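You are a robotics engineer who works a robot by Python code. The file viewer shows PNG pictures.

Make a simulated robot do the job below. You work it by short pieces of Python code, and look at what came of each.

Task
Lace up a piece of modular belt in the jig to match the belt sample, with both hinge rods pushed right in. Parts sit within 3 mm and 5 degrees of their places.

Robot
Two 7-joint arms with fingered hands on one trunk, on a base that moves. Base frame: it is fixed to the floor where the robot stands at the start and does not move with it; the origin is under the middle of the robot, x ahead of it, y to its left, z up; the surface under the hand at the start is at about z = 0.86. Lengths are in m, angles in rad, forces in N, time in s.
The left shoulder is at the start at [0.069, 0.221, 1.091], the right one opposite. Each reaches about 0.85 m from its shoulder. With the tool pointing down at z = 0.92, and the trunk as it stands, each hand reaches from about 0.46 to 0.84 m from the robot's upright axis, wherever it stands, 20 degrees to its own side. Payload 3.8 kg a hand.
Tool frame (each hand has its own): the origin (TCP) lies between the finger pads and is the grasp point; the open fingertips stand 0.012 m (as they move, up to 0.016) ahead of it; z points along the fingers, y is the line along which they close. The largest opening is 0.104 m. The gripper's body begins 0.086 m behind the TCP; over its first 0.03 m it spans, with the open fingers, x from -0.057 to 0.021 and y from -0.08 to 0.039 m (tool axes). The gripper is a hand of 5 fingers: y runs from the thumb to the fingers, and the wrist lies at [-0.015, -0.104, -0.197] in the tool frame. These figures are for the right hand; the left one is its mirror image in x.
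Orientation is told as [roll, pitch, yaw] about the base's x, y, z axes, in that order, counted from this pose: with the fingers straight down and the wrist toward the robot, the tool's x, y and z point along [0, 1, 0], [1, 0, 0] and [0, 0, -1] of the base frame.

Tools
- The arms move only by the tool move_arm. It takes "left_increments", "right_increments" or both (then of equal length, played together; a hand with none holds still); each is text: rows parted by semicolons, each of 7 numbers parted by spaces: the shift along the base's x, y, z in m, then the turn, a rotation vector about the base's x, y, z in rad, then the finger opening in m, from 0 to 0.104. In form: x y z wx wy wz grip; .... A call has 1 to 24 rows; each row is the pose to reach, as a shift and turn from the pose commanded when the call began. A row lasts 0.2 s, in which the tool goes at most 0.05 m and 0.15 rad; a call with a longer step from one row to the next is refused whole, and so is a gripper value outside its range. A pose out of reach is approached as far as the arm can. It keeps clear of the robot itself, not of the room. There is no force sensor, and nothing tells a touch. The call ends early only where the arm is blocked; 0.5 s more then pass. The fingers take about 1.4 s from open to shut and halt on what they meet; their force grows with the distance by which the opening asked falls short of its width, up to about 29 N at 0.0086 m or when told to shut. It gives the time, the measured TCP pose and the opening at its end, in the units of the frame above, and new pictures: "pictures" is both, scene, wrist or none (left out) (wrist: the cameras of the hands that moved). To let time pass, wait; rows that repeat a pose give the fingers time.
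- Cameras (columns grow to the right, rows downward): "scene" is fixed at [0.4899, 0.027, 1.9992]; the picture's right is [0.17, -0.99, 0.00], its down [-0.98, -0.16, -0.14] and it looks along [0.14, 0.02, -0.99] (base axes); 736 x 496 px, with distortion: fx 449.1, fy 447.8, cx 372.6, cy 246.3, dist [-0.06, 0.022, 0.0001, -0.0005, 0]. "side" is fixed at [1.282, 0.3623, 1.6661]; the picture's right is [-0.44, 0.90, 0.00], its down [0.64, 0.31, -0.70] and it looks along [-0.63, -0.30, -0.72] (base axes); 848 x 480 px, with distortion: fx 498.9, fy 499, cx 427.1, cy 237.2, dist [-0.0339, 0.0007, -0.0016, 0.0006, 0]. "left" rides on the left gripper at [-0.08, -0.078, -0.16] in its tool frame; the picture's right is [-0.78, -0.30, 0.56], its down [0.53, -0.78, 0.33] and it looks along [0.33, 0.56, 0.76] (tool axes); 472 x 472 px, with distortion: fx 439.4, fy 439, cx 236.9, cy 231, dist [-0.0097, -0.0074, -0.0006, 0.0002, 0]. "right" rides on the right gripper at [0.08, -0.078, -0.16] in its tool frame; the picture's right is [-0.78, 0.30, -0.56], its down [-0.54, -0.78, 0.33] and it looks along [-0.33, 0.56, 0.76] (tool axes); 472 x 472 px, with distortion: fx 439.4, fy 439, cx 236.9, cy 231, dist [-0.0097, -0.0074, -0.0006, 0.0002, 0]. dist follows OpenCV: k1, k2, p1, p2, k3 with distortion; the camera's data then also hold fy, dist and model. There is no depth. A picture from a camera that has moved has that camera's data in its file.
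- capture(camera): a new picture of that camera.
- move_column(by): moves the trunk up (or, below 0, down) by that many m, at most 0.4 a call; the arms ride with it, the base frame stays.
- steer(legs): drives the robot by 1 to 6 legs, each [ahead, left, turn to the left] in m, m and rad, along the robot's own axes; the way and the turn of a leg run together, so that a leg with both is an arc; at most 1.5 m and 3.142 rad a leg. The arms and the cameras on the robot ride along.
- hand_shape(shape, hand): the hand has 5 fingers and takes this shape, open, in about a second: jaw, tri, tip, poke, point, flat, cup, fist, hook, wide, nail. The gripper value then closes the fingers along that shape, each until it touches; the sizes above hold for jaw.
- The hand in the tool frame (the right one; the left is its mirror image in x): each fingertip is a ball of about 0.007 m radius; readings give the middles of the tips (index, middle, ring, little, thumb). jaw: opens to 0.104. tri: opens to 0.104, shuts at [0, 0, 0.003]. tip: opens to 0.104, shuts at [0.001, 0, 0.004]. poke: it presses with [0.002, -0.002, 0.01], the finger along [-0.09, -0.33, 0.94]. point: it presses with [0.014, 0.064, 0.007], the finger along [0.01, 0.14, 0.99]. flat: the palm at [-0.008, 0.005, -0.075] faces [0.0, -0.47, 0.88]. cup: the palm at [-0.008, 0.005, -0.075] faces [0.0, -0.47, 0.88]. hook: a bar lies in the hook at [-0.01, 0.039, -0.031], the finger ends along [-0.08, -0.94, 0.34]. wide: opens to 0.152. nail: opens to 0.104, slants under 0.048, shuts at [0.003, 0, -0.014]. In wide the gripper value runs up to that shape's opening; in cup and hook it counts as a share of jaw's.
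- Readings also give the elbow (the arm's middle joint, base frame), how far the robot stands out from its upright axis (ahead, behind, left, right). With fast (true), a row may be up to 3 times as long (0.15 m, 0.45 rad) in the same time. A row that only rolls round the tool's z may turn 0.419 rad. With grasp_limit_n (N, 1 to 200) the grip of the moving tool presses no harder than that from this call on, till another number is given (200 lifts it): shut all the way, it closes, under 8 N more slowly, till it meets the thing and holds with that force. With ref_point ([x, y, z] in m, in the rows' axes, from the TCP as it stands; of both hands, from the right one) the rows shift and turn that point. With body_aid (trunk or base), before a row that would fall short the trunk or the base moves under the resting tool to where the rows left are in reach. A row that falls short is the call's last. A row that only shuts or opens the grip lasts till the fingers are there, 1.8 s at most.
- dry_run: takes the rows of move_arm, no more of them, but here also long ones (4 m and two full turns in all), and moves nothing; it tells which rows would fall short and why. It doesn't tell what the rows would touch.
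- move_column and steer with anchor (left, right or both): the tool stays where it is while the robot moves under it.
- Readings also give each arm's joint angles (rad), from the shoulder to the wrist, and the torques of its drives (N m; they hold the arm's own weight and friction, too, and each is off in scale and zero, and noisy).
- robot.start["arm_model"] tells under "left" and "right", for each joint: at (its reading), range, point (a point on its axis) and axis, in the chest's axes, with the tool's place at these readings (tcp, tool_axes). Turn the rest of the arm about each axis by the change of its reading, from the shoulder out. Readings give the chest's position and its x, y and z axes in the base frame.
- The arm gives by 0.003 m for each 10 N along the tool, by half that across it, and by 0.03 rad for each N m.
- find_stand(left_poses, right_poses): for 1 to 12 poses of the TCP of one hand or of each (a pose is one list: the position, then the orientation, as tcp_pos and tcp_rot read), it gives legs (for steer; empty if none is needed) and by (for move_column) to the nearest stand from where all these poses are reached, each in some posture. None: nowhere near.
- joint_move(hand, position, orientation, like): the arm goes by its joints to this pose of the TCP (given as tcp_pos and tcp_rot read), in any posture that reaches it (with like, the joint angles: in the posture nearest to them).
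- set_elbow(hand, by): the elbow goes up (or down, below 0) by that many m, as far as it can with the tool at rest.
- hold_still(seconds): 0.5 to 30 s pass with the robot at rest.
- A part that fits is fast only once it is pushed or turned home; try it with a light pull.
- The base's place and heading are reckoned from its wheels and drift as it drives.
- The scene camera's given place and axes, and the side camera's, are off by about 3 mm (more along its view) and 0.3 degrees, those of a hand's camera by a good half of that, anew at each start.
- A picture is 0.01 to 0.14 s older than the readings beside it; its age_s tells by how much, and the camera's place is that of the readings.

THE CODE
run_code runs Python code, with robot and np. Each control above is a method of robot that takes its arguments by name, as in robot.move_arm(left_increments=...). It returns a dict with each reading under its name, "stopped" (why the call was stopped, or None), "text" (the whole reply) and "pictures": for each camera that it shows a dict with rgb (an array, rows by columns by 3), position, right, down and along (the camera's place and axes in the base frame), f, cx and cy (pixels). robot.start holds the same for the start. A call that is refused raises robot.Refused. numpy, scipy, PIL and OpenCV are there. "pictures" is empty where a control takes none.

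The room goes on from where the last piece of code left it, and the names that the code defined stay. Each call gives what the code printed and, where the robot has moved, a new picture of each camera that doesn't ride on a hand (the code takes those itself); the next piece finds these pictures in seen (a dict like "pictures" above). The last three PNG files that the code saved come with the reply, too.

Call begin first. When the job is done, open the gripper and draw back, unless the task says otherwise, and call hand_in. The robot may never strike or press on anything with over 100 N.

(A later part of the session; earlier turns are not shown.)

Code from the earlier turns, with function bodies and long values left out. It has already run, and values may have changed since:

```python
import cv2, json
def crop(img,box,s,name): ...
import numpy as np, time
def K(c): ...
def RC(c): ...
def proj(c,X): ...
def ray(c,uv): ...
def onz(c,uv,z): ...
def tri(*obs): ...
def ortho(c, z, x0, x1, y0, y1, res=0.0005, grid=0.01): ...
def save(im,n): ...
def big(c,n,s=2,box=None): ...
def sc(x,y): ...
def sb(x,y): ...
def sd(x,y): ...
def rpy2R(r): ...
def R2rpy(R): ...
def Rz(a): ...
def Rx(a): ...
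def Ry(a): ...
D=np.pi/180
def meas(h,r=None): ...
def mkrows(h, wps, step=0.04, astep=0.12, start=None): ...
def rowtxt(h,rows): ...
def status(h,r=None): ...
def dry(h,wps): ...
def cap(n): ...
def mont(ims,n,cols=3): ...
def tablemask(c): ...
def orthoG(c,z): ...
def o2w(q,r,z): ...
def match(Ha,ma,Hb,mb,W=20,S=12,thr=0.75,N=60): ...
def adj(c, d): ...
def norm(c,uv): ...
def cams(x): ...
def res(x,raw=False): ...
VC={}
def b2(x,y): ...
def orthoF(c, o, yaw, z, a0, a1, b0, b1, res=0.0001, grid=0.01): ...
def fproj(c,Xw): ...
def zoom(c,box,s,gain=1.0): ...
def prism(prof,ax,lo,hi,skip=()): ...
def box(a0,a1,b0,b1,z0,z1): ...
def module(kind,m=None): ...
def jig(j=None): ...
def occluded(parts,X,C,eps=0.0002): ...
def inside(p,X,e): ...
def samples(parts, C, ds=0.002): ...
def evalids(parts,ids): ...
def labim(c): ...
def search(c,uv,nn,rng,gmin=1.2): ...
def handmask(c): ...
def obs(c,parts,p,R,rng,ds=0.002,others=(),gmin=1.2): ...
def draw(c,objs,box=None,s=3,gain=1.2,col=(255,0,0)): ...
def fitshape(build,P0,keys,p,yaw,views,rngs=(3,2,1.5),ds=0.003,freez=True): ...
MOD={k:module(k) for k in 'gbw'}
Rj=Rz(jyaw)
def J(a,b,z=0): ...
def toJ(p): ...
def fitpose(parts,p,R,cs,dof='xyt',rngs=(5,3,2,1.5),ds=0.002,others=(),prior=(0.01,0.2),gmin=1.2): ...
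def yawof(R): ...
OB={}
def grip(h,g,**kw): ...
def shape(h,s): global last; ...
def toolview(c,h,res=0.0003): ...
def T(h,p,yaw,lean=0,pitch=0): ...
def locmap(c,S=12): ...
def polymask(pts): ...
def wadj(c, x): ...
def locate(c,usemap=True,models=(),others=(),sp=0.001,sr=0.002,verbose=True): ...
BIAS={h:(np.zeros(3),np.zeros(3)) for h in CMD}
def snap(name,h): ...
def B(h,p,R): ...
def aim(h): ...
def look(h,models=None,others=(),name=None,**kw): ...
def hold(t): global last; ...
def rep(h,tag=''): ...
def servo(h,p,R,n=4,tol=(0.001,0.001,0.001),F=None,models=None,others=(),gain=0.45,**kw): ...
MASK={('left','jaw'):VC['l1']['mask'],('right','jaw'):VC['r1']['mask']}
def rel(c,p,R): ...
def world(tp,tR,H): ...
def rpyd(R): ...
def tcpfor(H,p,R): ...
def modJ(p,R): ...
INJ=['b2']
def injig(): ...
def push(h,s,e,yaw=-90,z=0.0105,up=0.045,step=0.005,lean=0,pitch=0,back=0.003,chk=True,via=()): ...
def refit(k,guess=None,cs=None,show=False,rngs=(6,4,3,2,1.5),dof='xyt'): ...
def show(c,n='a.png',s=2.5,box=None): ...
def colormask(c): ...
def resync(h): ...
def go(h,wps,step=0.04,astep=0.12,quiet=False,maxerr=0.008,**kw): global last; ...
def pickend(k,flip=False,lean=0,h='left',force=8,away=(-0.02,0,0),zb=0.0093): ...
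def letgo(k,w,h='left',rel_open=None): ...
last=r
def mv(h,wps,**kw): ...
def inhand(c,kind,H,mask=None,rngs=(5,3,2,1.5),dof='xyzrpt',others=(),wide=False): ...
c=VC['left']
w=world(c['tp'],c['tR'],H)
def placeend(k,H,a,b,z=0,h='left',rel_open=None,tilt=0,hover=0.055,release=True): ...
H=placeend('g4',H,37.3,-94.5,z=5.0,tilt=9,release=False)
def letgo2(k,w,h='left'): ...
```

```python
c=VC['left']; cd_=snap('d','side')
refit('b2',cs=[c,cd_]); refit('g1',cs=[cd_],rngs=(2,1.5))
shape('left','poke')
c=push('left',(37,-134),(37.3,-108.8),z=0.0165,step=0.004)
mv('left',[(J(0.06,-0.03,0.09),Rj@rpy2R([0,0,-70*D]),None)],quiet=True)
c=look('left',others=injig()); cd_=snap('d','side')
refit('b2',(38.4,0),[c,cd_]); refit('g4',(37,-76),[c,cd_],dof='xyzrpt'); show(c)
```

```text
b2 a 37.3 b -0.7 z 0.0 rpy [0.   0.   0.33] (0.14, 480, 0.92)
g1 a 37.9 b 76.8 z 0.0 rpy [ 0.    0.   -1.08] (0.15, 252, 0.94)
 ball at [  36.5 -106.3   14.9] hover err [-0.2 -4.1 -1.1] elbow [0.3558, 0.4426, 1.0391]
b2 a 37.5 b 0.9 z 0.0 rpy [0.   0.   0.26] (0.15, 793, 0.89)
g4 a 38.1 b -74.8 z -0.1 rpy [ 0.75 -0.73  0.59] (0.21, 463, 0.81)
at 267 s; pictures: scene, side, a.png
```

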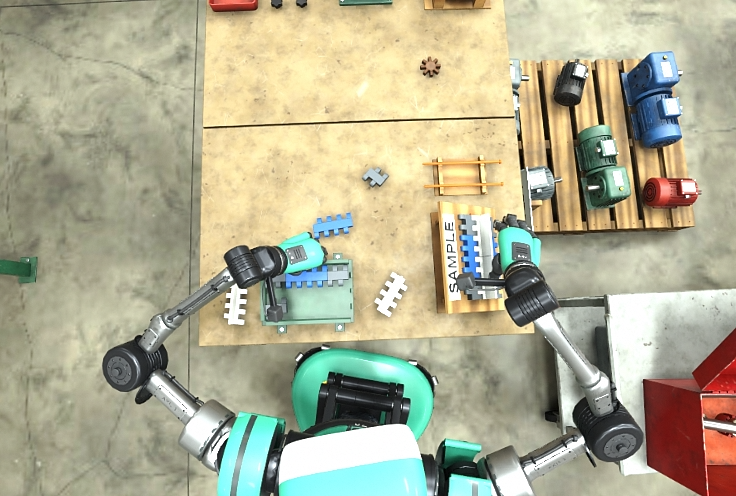

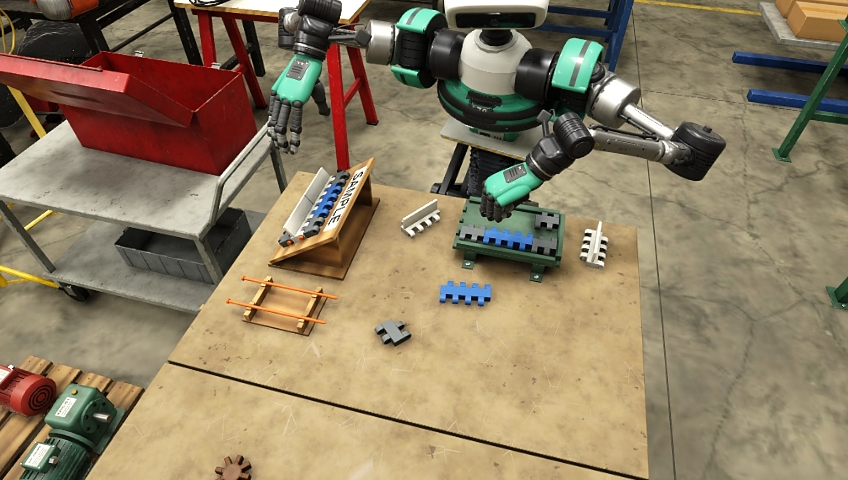

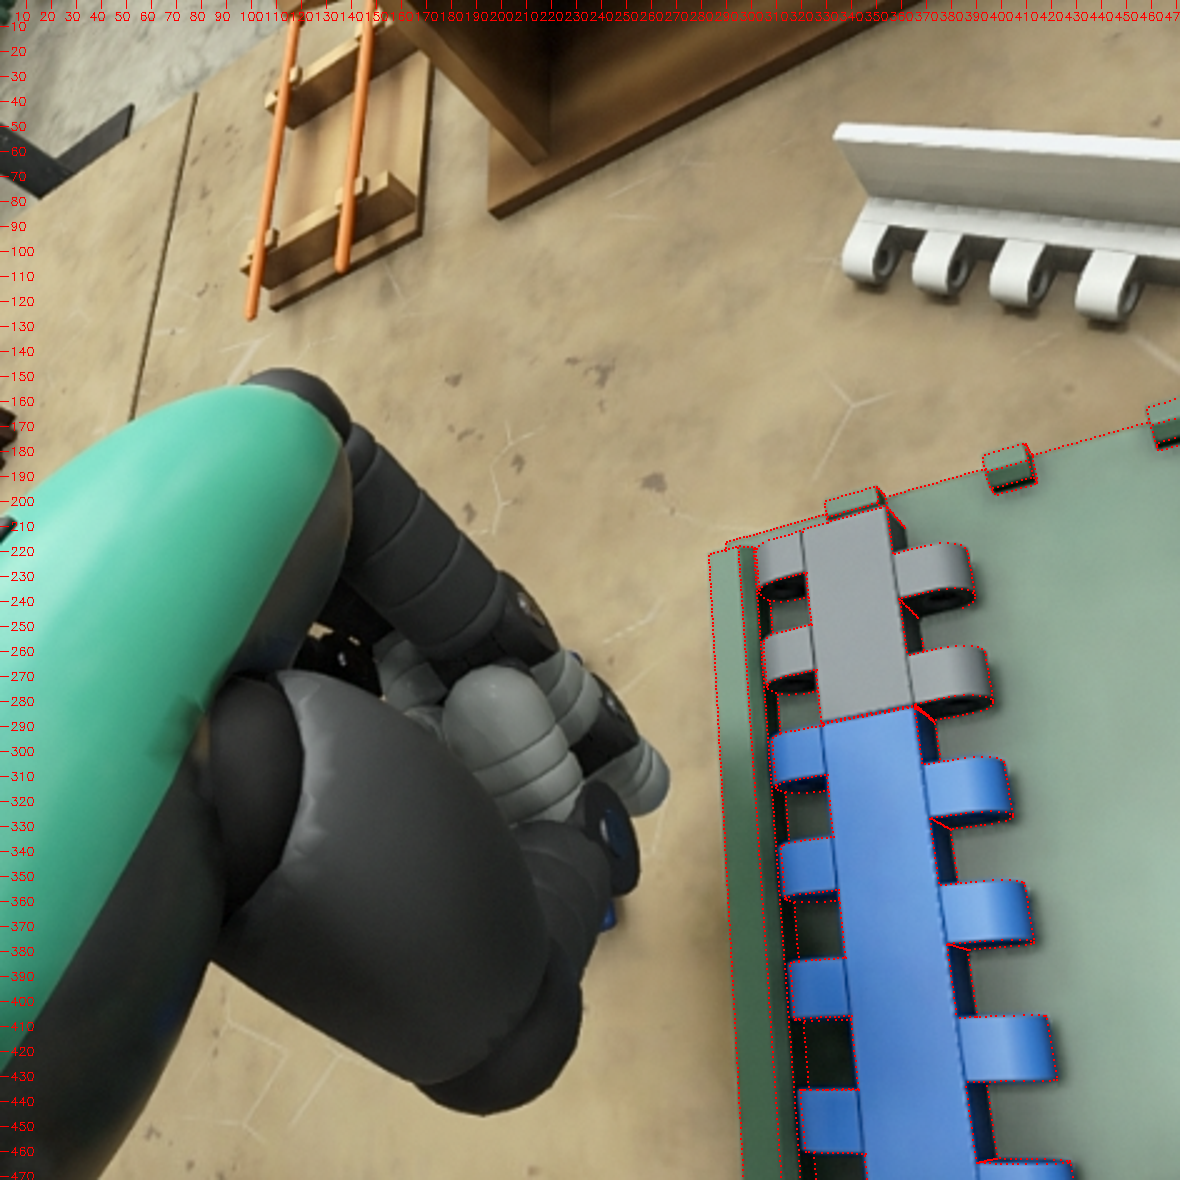

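```python
OB['g4']=(J(*toJ(OB['g4'][0])[:2],0),Rz(yawof(OB['g4'][1])))
mv('left',[([0.66,0.17,0.98],rpy2R([0,0,-70*D]),None)],quiet=True)
shape('left','wide')
H=pickend('b1',away=(0,0,0),zb=0.009)
H=placeend('b1',H,-36.5,-22)
```

```text
servo left err mm [-0.49  1.51 -3.15] ° [-0.34 -0.02  0.04] corr [-0.1  1.   0.2]
 servo left err mm [ 0.35  0.96 -0.33] ° [-0.04 -0.25  0.01] corr [ 0.5  1.  -0.3]
 servo left err mm [-0.4   1.03 -0.18] ° [ 0.02 -0.15 -0.11] corr [-0.3  0.4  0.2]
left p [0.6883 0.1588 0.8728] rpy° [  0.1  -0.7 -70.1] err mm [ 2.6 -0.8  0.5] ° [ 0.03 -0.18 -0.17] open 0.102 q [1.435, 0.836, -1.124, 1.489, 1.724, -1.199, -0.684] t 276.8
elbow [0.3782, 0.4204, 1.0265]
moved mm [-0.8  1.3  0. ] 0.8 (0.24, 266, 0.8)
inhand [-0.64  0.27 13.71] (0.29, 200, 0.72) inhand [ 1.59 -1.43 13.17] (0.17, 339, 0.91)    a -36.0 b -22.6 z 57.1 rpy [-0.06 -0.43 -0.12] elbow [0.2638, 0.4978, 1.0677]
inhand [ 0.37 -1.69 14.19] (0.2, 377, 0.92)    a -37.8 b -21.3 z 19.2 rpy [-0.39  2.2   0.19] elbow [0.2541, 0.5017, 1.0643]
inhand [ 0.09 -1.74 12.78] (0.2, 370, 0.92)    a -38.0 b -22.2 z 19.4 rpy [0.09 0.13 0.15] elbow [0.2534, 0.5003, 1.0651]
inhand [ 0.48 -0.87 13.1 ] (0.19, 373, 0.91)    a -35.4 b -21.1 z 17.4 rpy [0.17 0.19 0.2 ] elbow [0.2534, 0.5003, 1.0651]
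inhand [ 2.1  -1.83 12.95] (0.22, 349, 0.87)    a -35.6 b -19.7 z 0.5 rpy [ 0.54 -0.61 -0.44] elbow [0.2488, 0.5048, 1.0657]
b1 a -35.2 b -19.4 z 0.0 rpy [ 0.    0.   -0.64] (0.19, 434, 0.81)
at 291 s; pictures: scene, side, b.png, a.png
```

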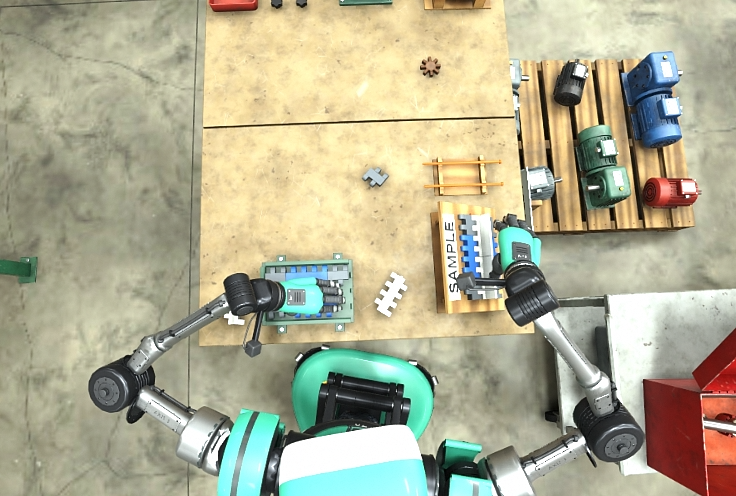

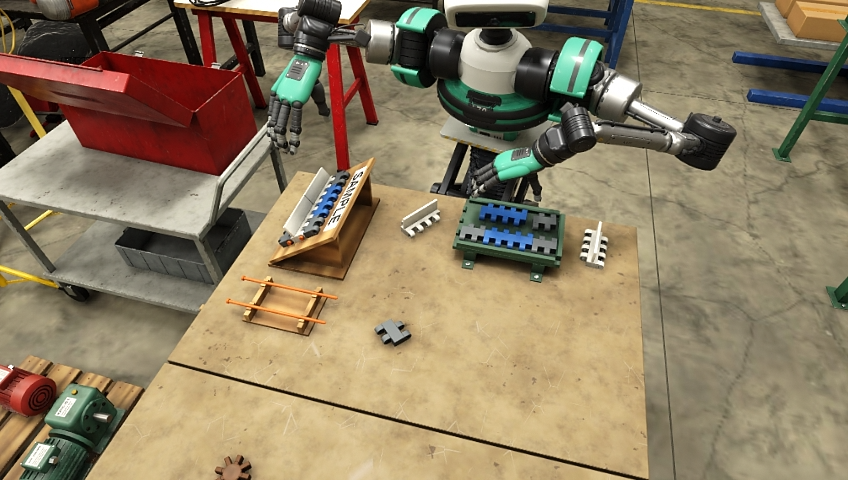

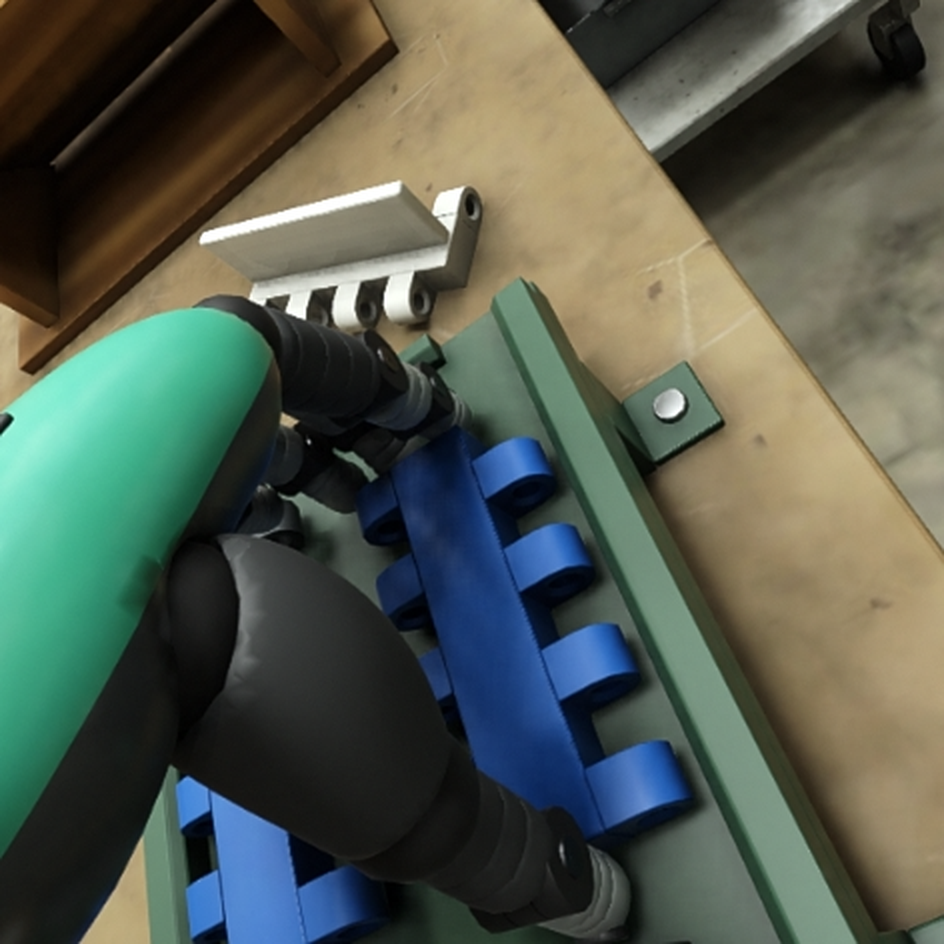

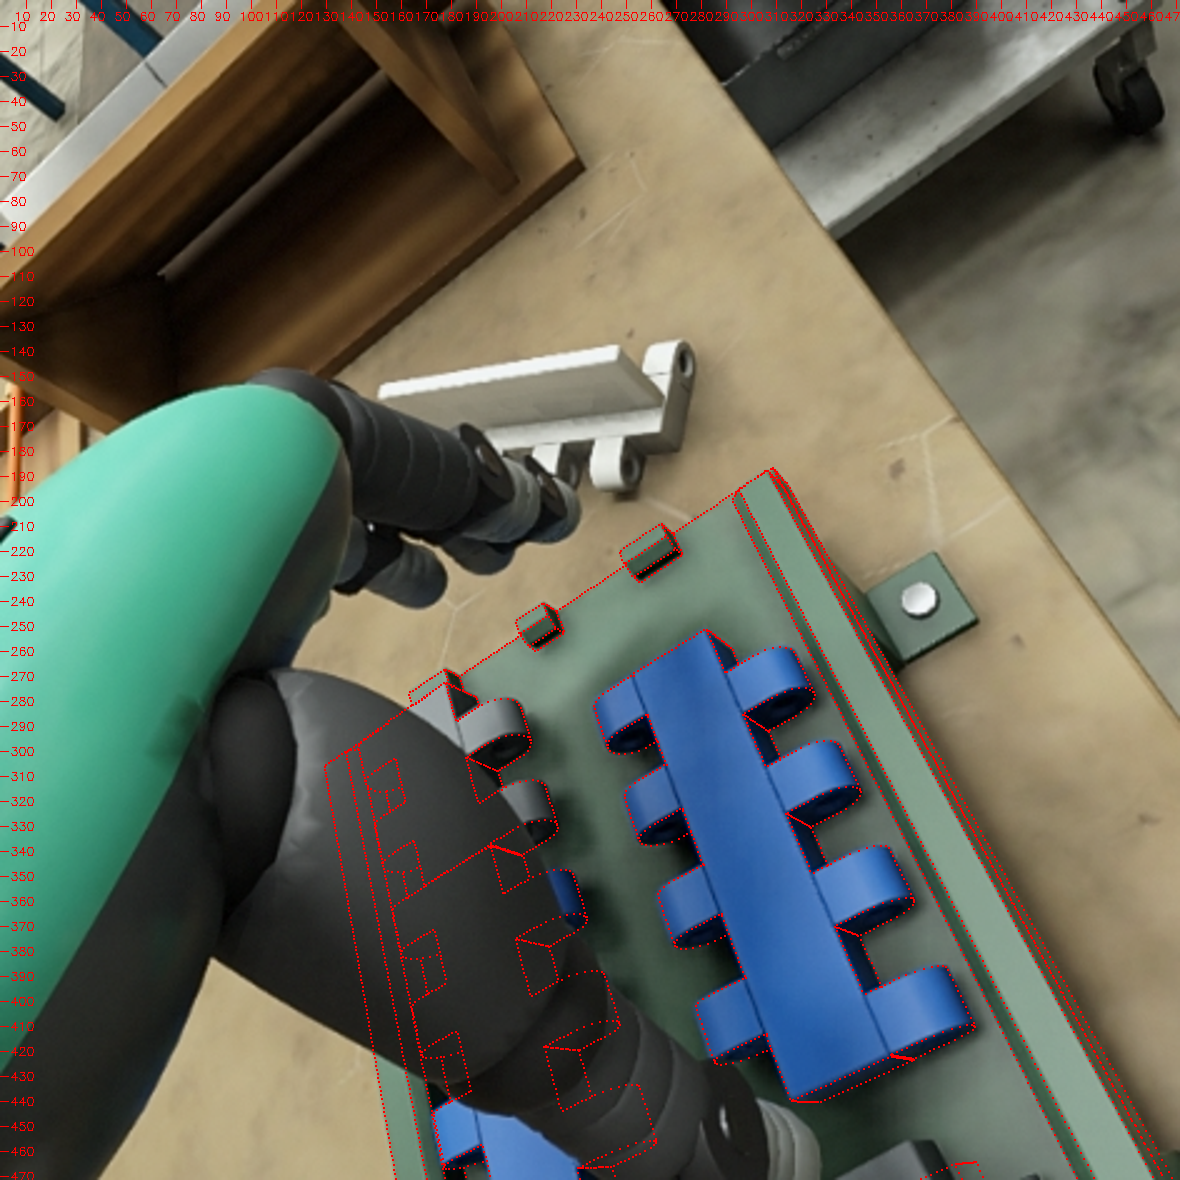

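```python
shape('left','poke')
c=push('left',(-35.3,-83),(-35.8,-58.5))
def survey(h='left',pos=(0.05,0.05,0.10),yaw=-65,guess={},dof='xyt',rngs=(4,3,2,1.5),keys=None):
    if pos is not None: mv(h,[(J(*pos),Rj@rpy2R([0,0,yaw*D]),None)],quiet=True)
    c=look(h,others=injig()); cd_=snap('d','side'); cs_=snap('s','scene')
    for k in keys or INJ: refit(k,guess.get(k),[c,cd_],dof=dof,rngs=rngs)
    show(c); return c
c=survey(pos=(0.035,0.04,0.09),yaw=-80,guess={'b1':(-35.5,0)})
```

```text
ball at [-35.3 -59.3   8.9] hover err [0.6 1.9 0.5] elbow [0.2843, 0.4868, 1.0533]
b2 a 37.4 b 0.8 z 0.0 rpy [0.   0.   0.32] (0.17, 836, 0.88)
g1 a 38.0 b 76.7 z 0.0 rpy [0.   0.   0.17] (0.18, 491, 0.84)
g2 a -33.8 b 76.8 z 0.0 rpy [ 0.    0.   -0.86] (0.2, 363, 0.82)
g4 a 37.9 b -75.1 z 0.0 rpy [0.   0.   0.63] (0.2, 464, 0.8)
b1 a -36.0 b 0.7 z 0.0 rpy [ 0.    0.   -0.71] (0.21, 886, 0.84)
at 298 s; pictures: scene, side, a.png
```

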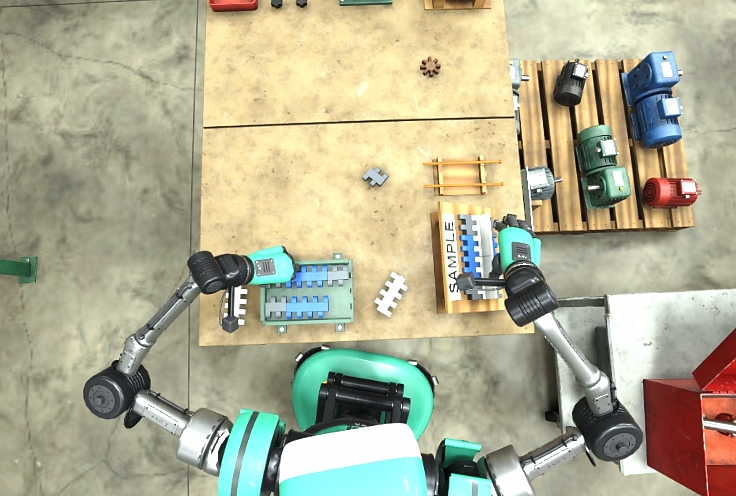

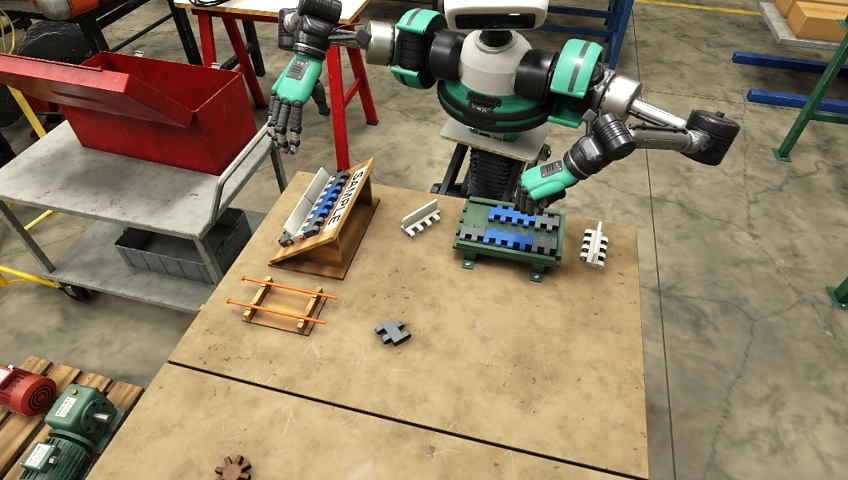

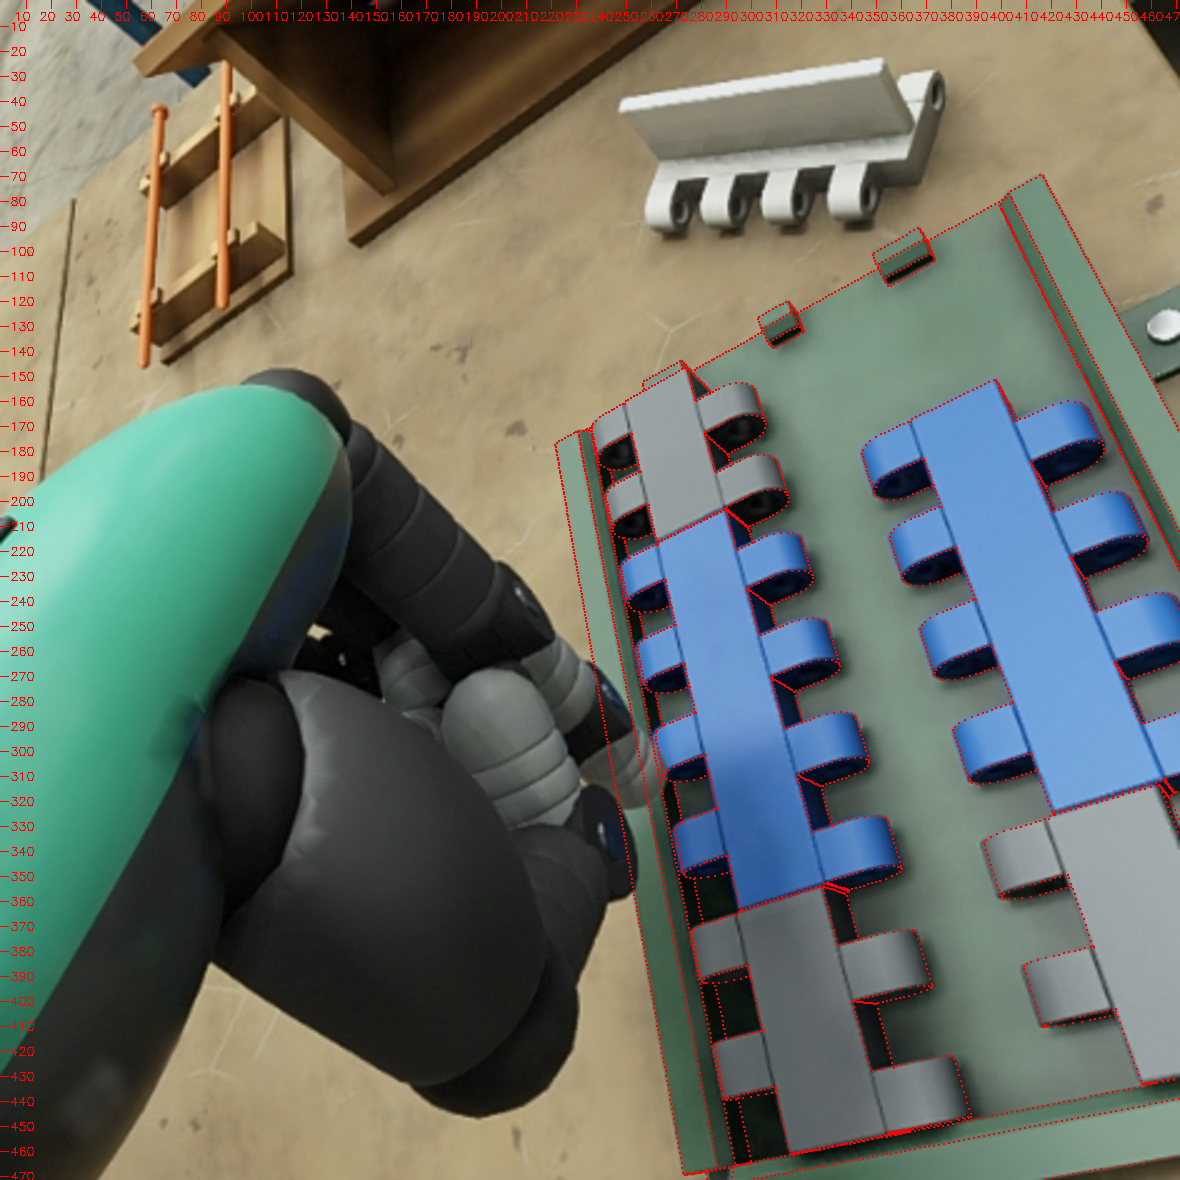

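```python
shape('left','tip')
mv('left',[([0.70,0.20,0.99],rpy2R([0,0,-10*D]),None)],quiet=True)
H=pickend('g3',flip=True,lean=-11,away=(-0.025,0.0,0))
```

```text
servo left err mm [ 0.68  1.17 -1.54] ° [-0.03 -0.28  0.01] corr [-0.9  0.6  0.2]
 servo left err mm [ 1.21 -2.23 -0.14] ° [-0.2  -0.03  0.01] corr [-0.1  1.9  0.7]
 servo left err mm [-0.26 -0.87  1.83] ° [-0.23 -0.09  0.03] corr [0.3 2.  0.4]
 servo left err mm [0.15 0.51 1.64] ° [0.32 0.19 0.13] corr [-0.7  1.1  0.7]
 servo left err mm [1.11 1.51 0.7 ] ° [0.43 0.14 0.12] corr [-0.4  0.6  0.2]
left p [0.8315 0.0714 0.8722] rpy° [-11.   -0.3  59.7] err mm [-1.4 -1.   1.9] ° [-0.18  0.18  0.15] open 0.0468 q [1.637, -0.023, -1.288, 0.665, 0.585, -1.545, 1.754] t 310.5
elbow [0.4573, 0.1842, 1.055]
moved mm [0.3 0.4 0. ] 0.4 (0.28, 73, 0.71)
inhand [-0.11 -1.78 15.85] (0.24, 116, 0.78)
at 312 s; pictures: scene, side, a.png
```

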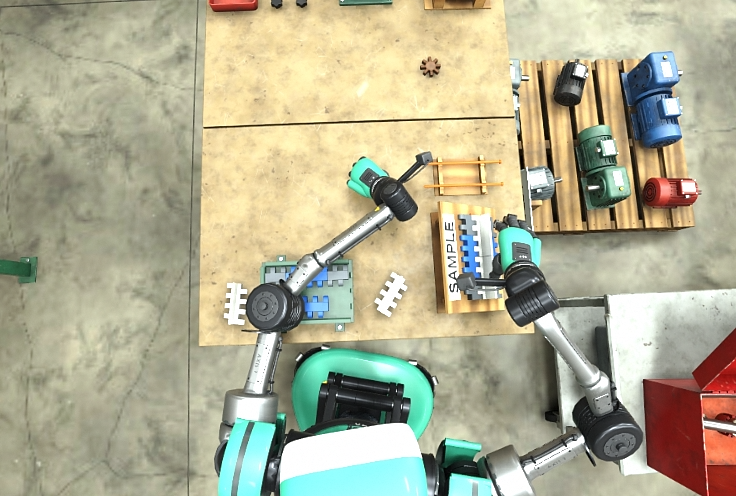

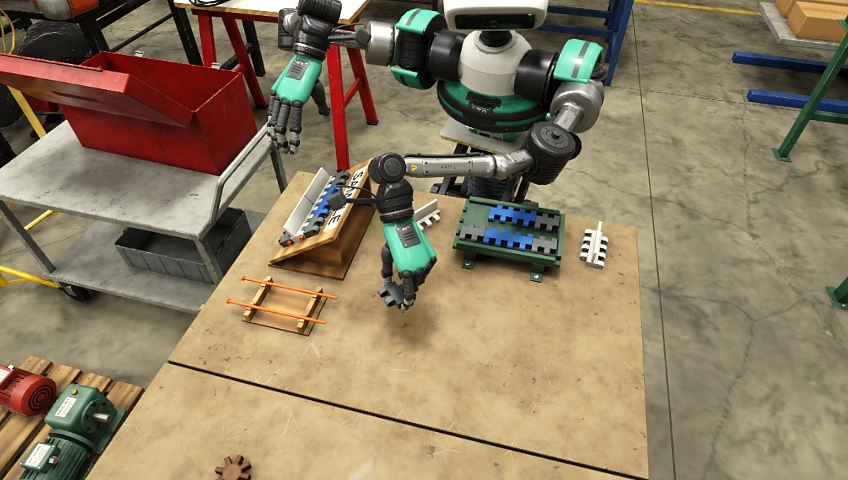

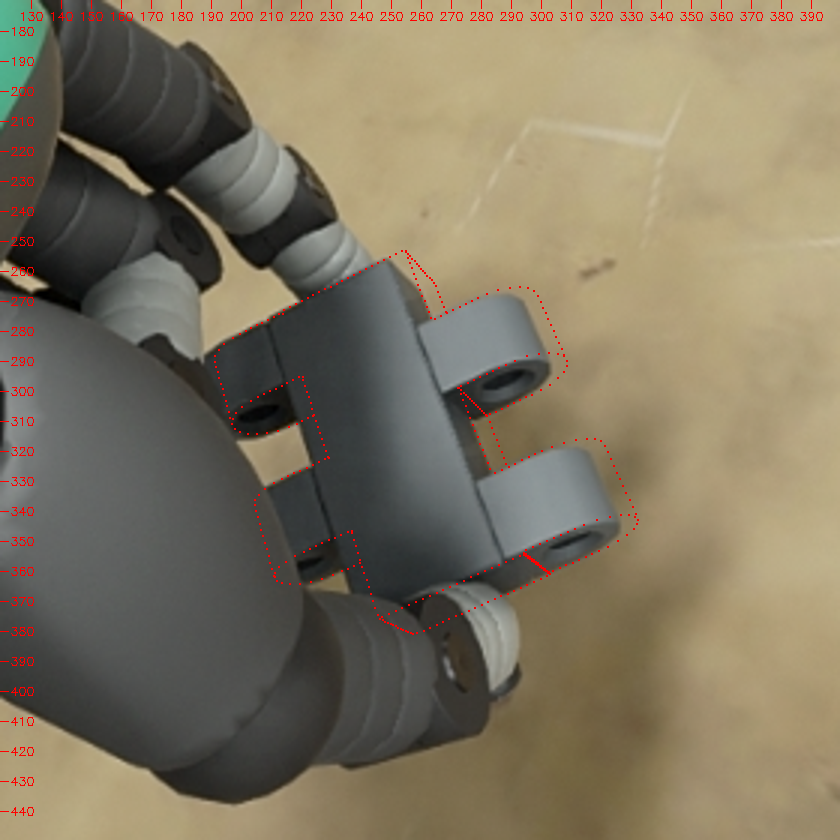

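```python
def coarse(c,parts,p,R,span=8,others=()):
    # image-plane shift search on edge strength; returns the shifted position
    ids=samples(parts,R.T@(c['position']-p),0.0015); X,T=evalids(parts,ids); Xw=X@R.T+p
    ok=np.ones(len(X),bool)
    for op,pp_,RR in others: ok&=~occluded(op,(Xw-pp_)@RR,RR.T@(c['position']-pp_))
    uv=fproj(c,Xw); t=fproj(c,Xw+T@R.T*1e-4)-uv; t/=np.linalg.norm(t,axis=1)[:,None]+1e-12; nn=np.c_[-t[:,1],t[:,0]]
    L=labim(c); gx=cv2.Sobel(L,cv2.CV_32F,1,0)/8; gy=cv2.Sobel(L,cv2.CV_32F,0,1)/8
    if c.get('mask') is not None: gx[c['mask']]=0; gy[c['mask']]=0
    Hh,Ww=L.shape[:2]; ok&=(uv[:,0]>span+1)&(uv[:,0]<Ww-span-2)&(uv[:,1]>span+1)&(uv[:,1]<Hh-span-2); uv,nn=np.round(uv[ok]).astype(int),nn[ok]
    best=(-1,0,0)
    for du in range(-span,span+1):
        for dv in range(-span,span+1):
            g=np.linalg.norm(gx[uv[:,1]+dv,uv[:,0]+du]*nn[:,:1]+gy[uv[:,1]+dv,uv[:,0]+du]*nn[:,1:],axis=1); s=np.sqrt(np.minimum(g,6)).sum()
            if s>best[0]: best=(s,du,dv)
    Rc=RC(c); z=(p-c['position'])@Rc[2]; return p+(Rc[0]*best[1]+Rc[1]*best[2])*z/c['f']
def inhand(c,kind,H,mask=None,dof='xyzrpt',others=()):
    c=dict(c); c['mask']=mask; p0,R0_=world(c['tp'],c['tR'],H); best=None
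    p1=coarse(c,MOD[kind],p0,R0_,10,others)
    for rg,pp in(((2,1.5,1.5),p0),((4,3,2,1.5),p1),((2,2,1.5,1.5),p1)):
        p,R,e=fitpose(MOD[kind],pp,R0_,[c],dof=dof,rngs=rg,ds=0.0012,prior=(0.001,0.05),others=others)
        if best is None or e[1]*e[2]>best[2][1]*best[2][2]*1.02: best=(p,R,e)
    p,R,e=best; H=rel(c,p,R); print('inhand',np.round(H[0]*1000,2),e,end=' '); return H
c=VC['left']; H=inhand(c,'g',H,MASK['left','tip']); w=world(c['tp'],c['tR'],H); print(rpyd(w[1]))
save(draw(c,[(MOD['g'],)+w],(120,170,400,450),s=3),'a.png')
mv('left',[([0.72,0.14,0.975],rpy2R([-11*D,-0.7*D,0]),None),([0.64,0.14,0.975],rpy2R([-11*D,-0.7*D,-60*D]),None)])
H=placeend('g3',H,-37.3,-95,z=4.8,tilt=9,release=False)
```

```text
inhand [ 2.24 -1.93 14.95] (0.21, 213, 0.83) [ -0.69  -0.49 149.44]
left p [0.6392 0.1408 0.9736] rpy° [-11.   -1.  -60.2] err mm [0.2 0.5 0. ] ° [-0.11 -0.14 -0.1 ] open 0.0432 q [1.475, 0.857, -0.942, 1.627, 1.763, -1.395, -0.272] t 316.3
inhand [ 1.88 -4.78 13.96] (0.26, 207, 0.73)    a -38.7 b -97.1 z 60.9 rpy [-8.28  1.16  0.75] elbow [0.3258, 0.4634, 1.0293]
inhand [ 2.17 -1.91 14.45] (0.25, 200, 0.71)    a -37.3 b -97.9 z 21.3 rpy [-9.21  0.41 -0.67] elbow [0.3128, 0.4669, 1.017]
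inhand [ 1.18 -2.9  14.18] (0.25, 197, 0.73)    a -37.9 b -95.3 z 22.0 rpy [-9.36  0.36 -0.25] elbow [0.3106, 0.4693, 1.0152]
inhand [ 1.87 -2.61 13.86] (0.21, 181, 0.75)    a -37.5 b -95.1 z 5.0 rpy [-9.61  0.39 -0.27] elbow [0.308, 0.4714, 1.0127]
at 321 s; pictures: scene, side, a.png, b.png
```

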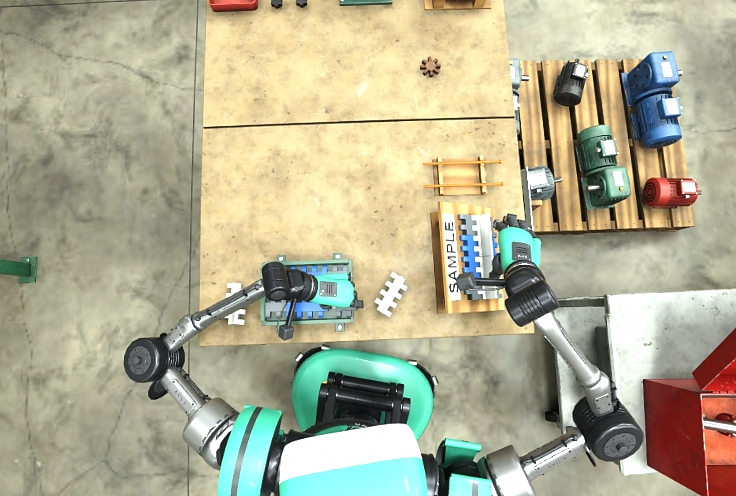

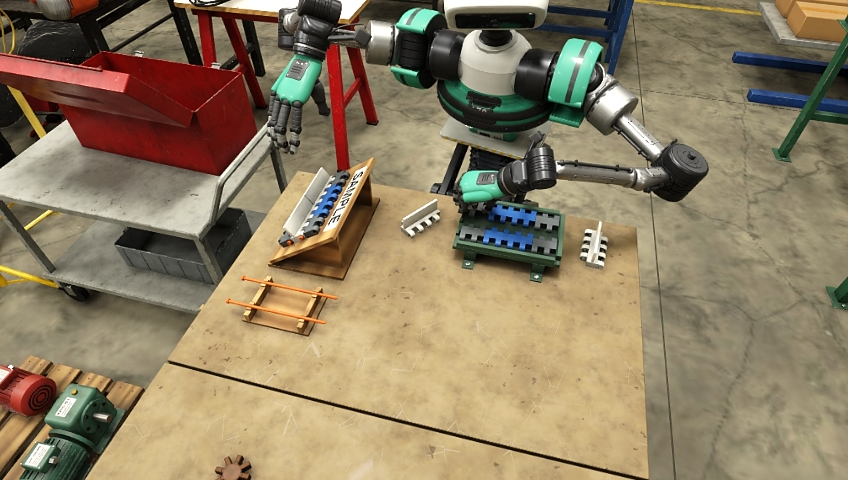

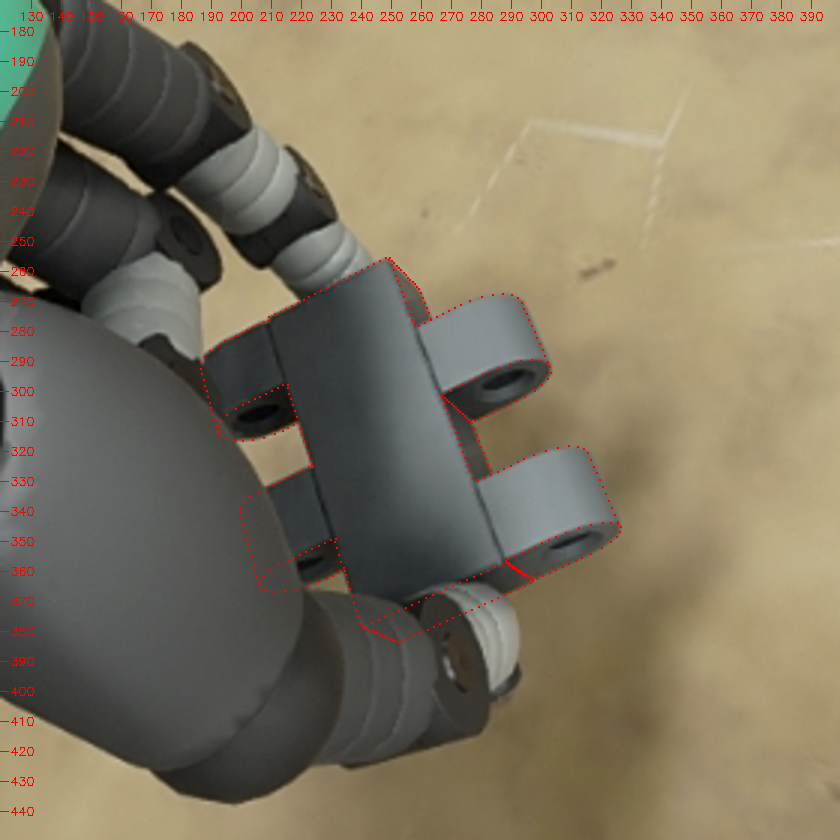

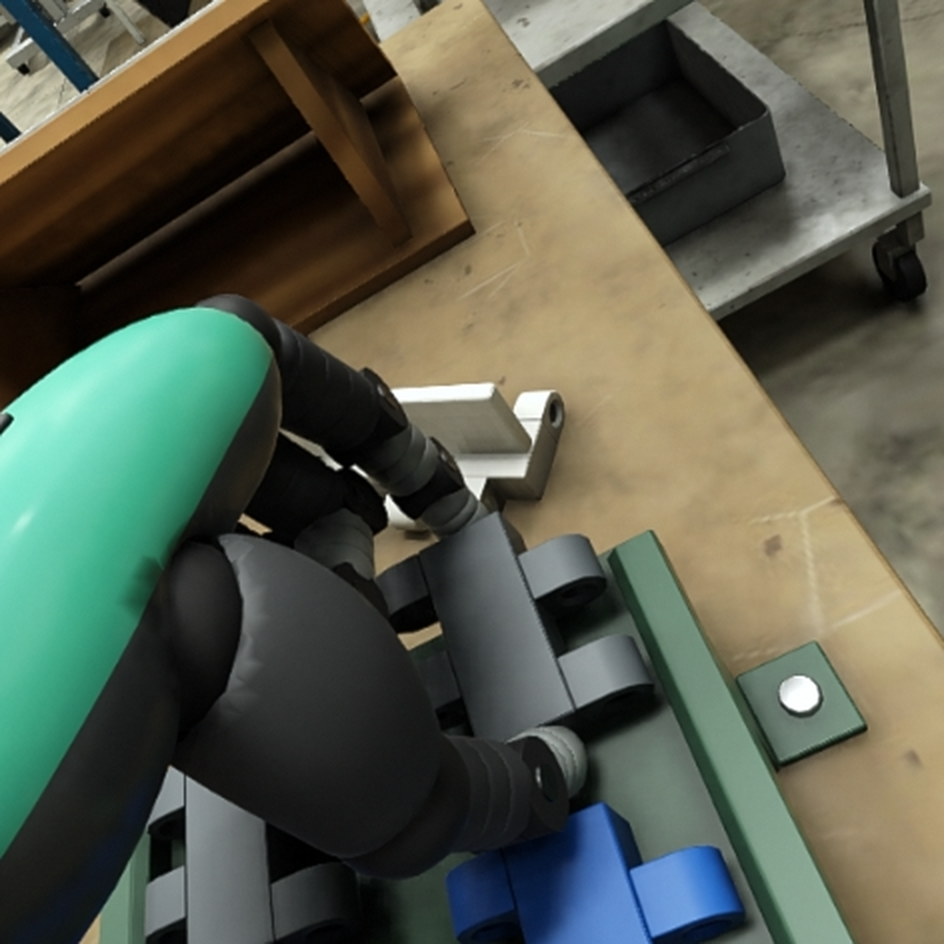

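```python
letgo2('g3',W)
c=VC['left']; refit('b1',cs=[c,snap('d','side')])
```

```text
g3 a -37.4 b -97.0 z 5.3 rpy [-11.31  -0.14   0.07] (0.16, 471, 0.85)
b1 a -35.8 b 0.5 z 0.0 rpy [ 0.    0.   -0.09] (0.15, 530, 0.94)
at 324 s; pictures: scene, side, a.png
```

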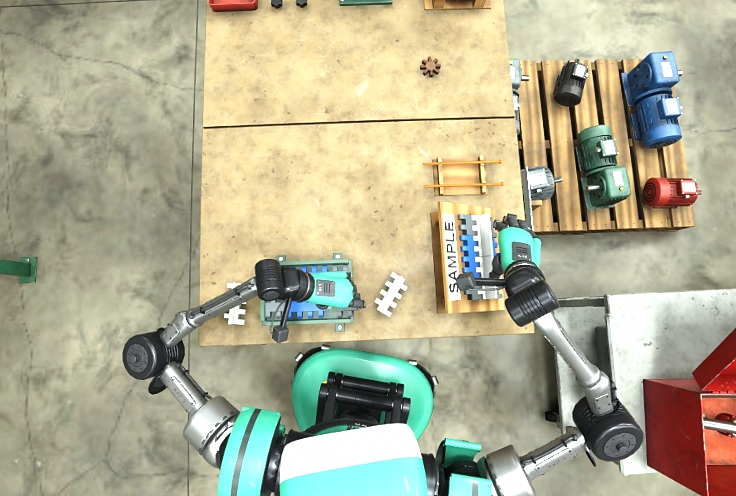

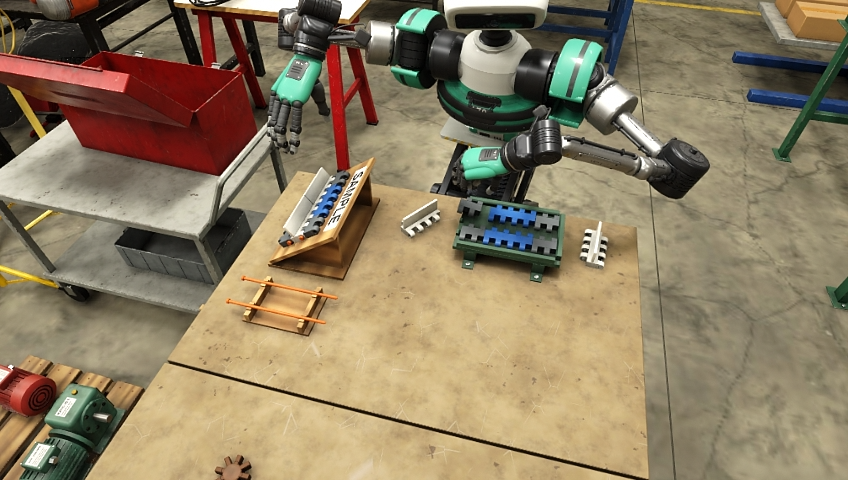

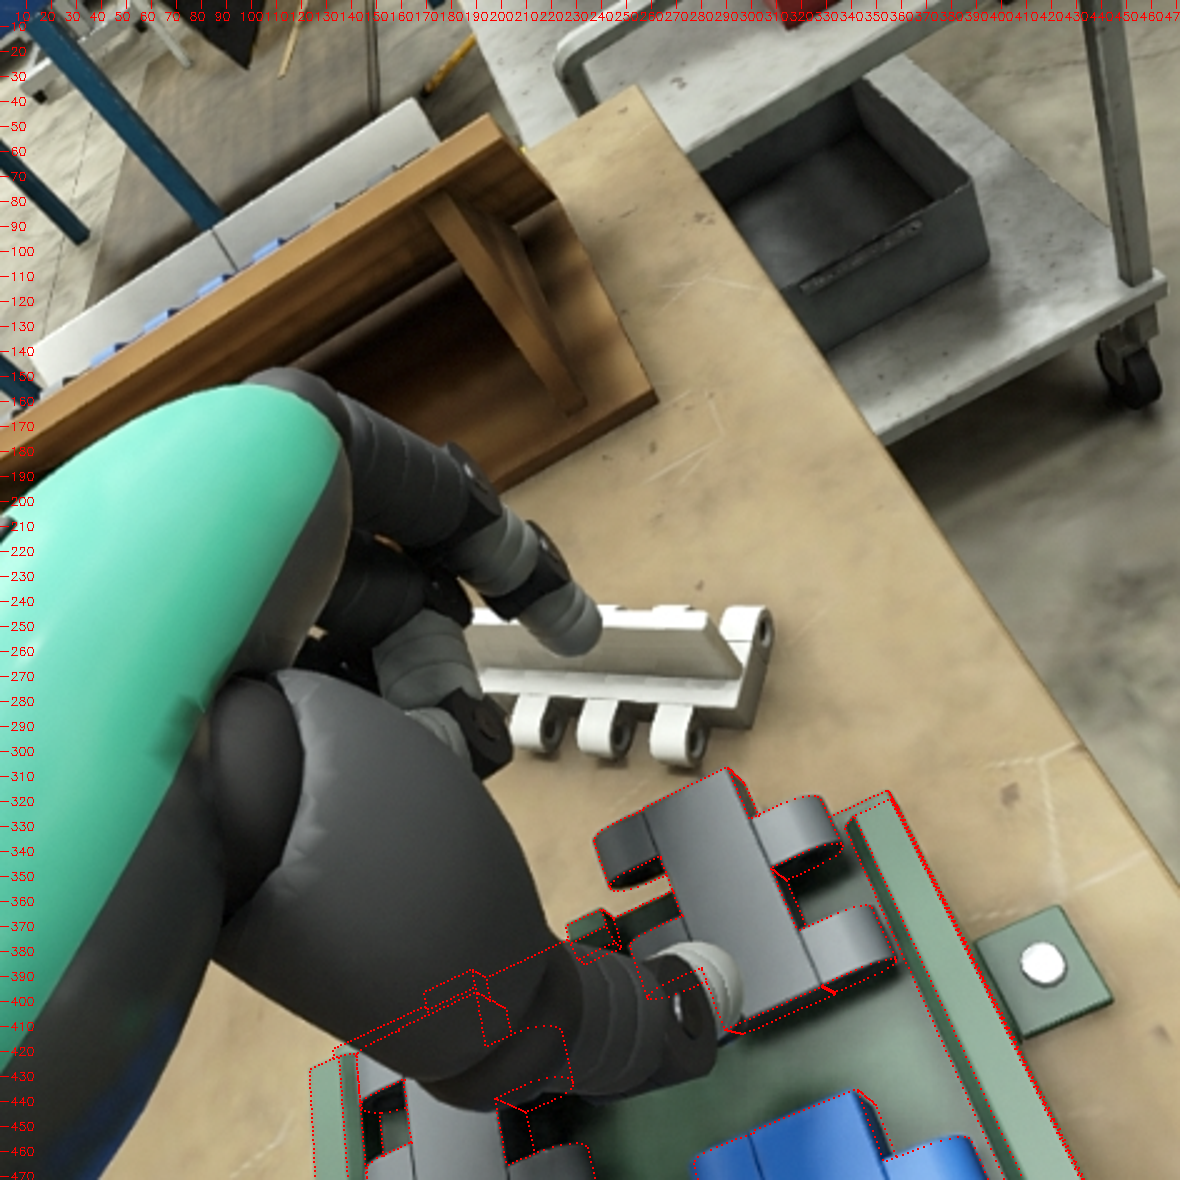

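```python
shape('left','poke')
c=push('left',(2.5,83),(-7.0,83),step=0.003)
c=push('left',(1.0,6.9),(-7.0,6.9),step=0.003)
c=push('left',(-37.4,-134),(-37.6,-109.5),z=0.0168,step=0.004)
c=survey(pos=(0.035,0.03,0.09),yaw=-85,guess={'b1':(-38.5,0.5),'g2':(-38.5,76.8),'g3':(-37.5,-75.5)})
```

```text
ball at [-6.9 84.3  9.6] hover err [ 0.6 -1.5 -0.7] elbow [0.1819, 0.5119, 1.1043]
 ball at [-7.5  7.2 12. ] hover err [-1.7  0.3  0.3] elbow [0.2407, 0.5023, 1.0534]
 ball at [ -39.5 -110.3   16.6] hover err [ 0.2  0.2 -1.2] elbow [0.3331, 0.4528, 1.0183]
b2 a 37.4 b 0.7 z 0.0 rpy [0.   0.   0.29] (0.19, 836, 0.87)
g1 a 38.1 b 76.5 z 0.0 rpy [0.   0.   0.25] (0.17, 464, 0.83)
g2 a -38.3 b 76.3 z 0.0 rpy [ 0.    0.   -0.03] (0.17, 371, 0.85)
g4 a 37.9 b -75.1 z 0.0 rpy [0.   0.   0.58] (0.22, 466, 0.83)
b1 a -38.6 b -0.0 z 0.0 rpy [0.   0.   0.05] (0.21, 853, 0.86)
g3 a -36.8 b -75.7 z 0.0 rpy [0.   0.   0.42] (0.21, 497, 0.83)
at 340 s; pictures: scene, side, a.png
```

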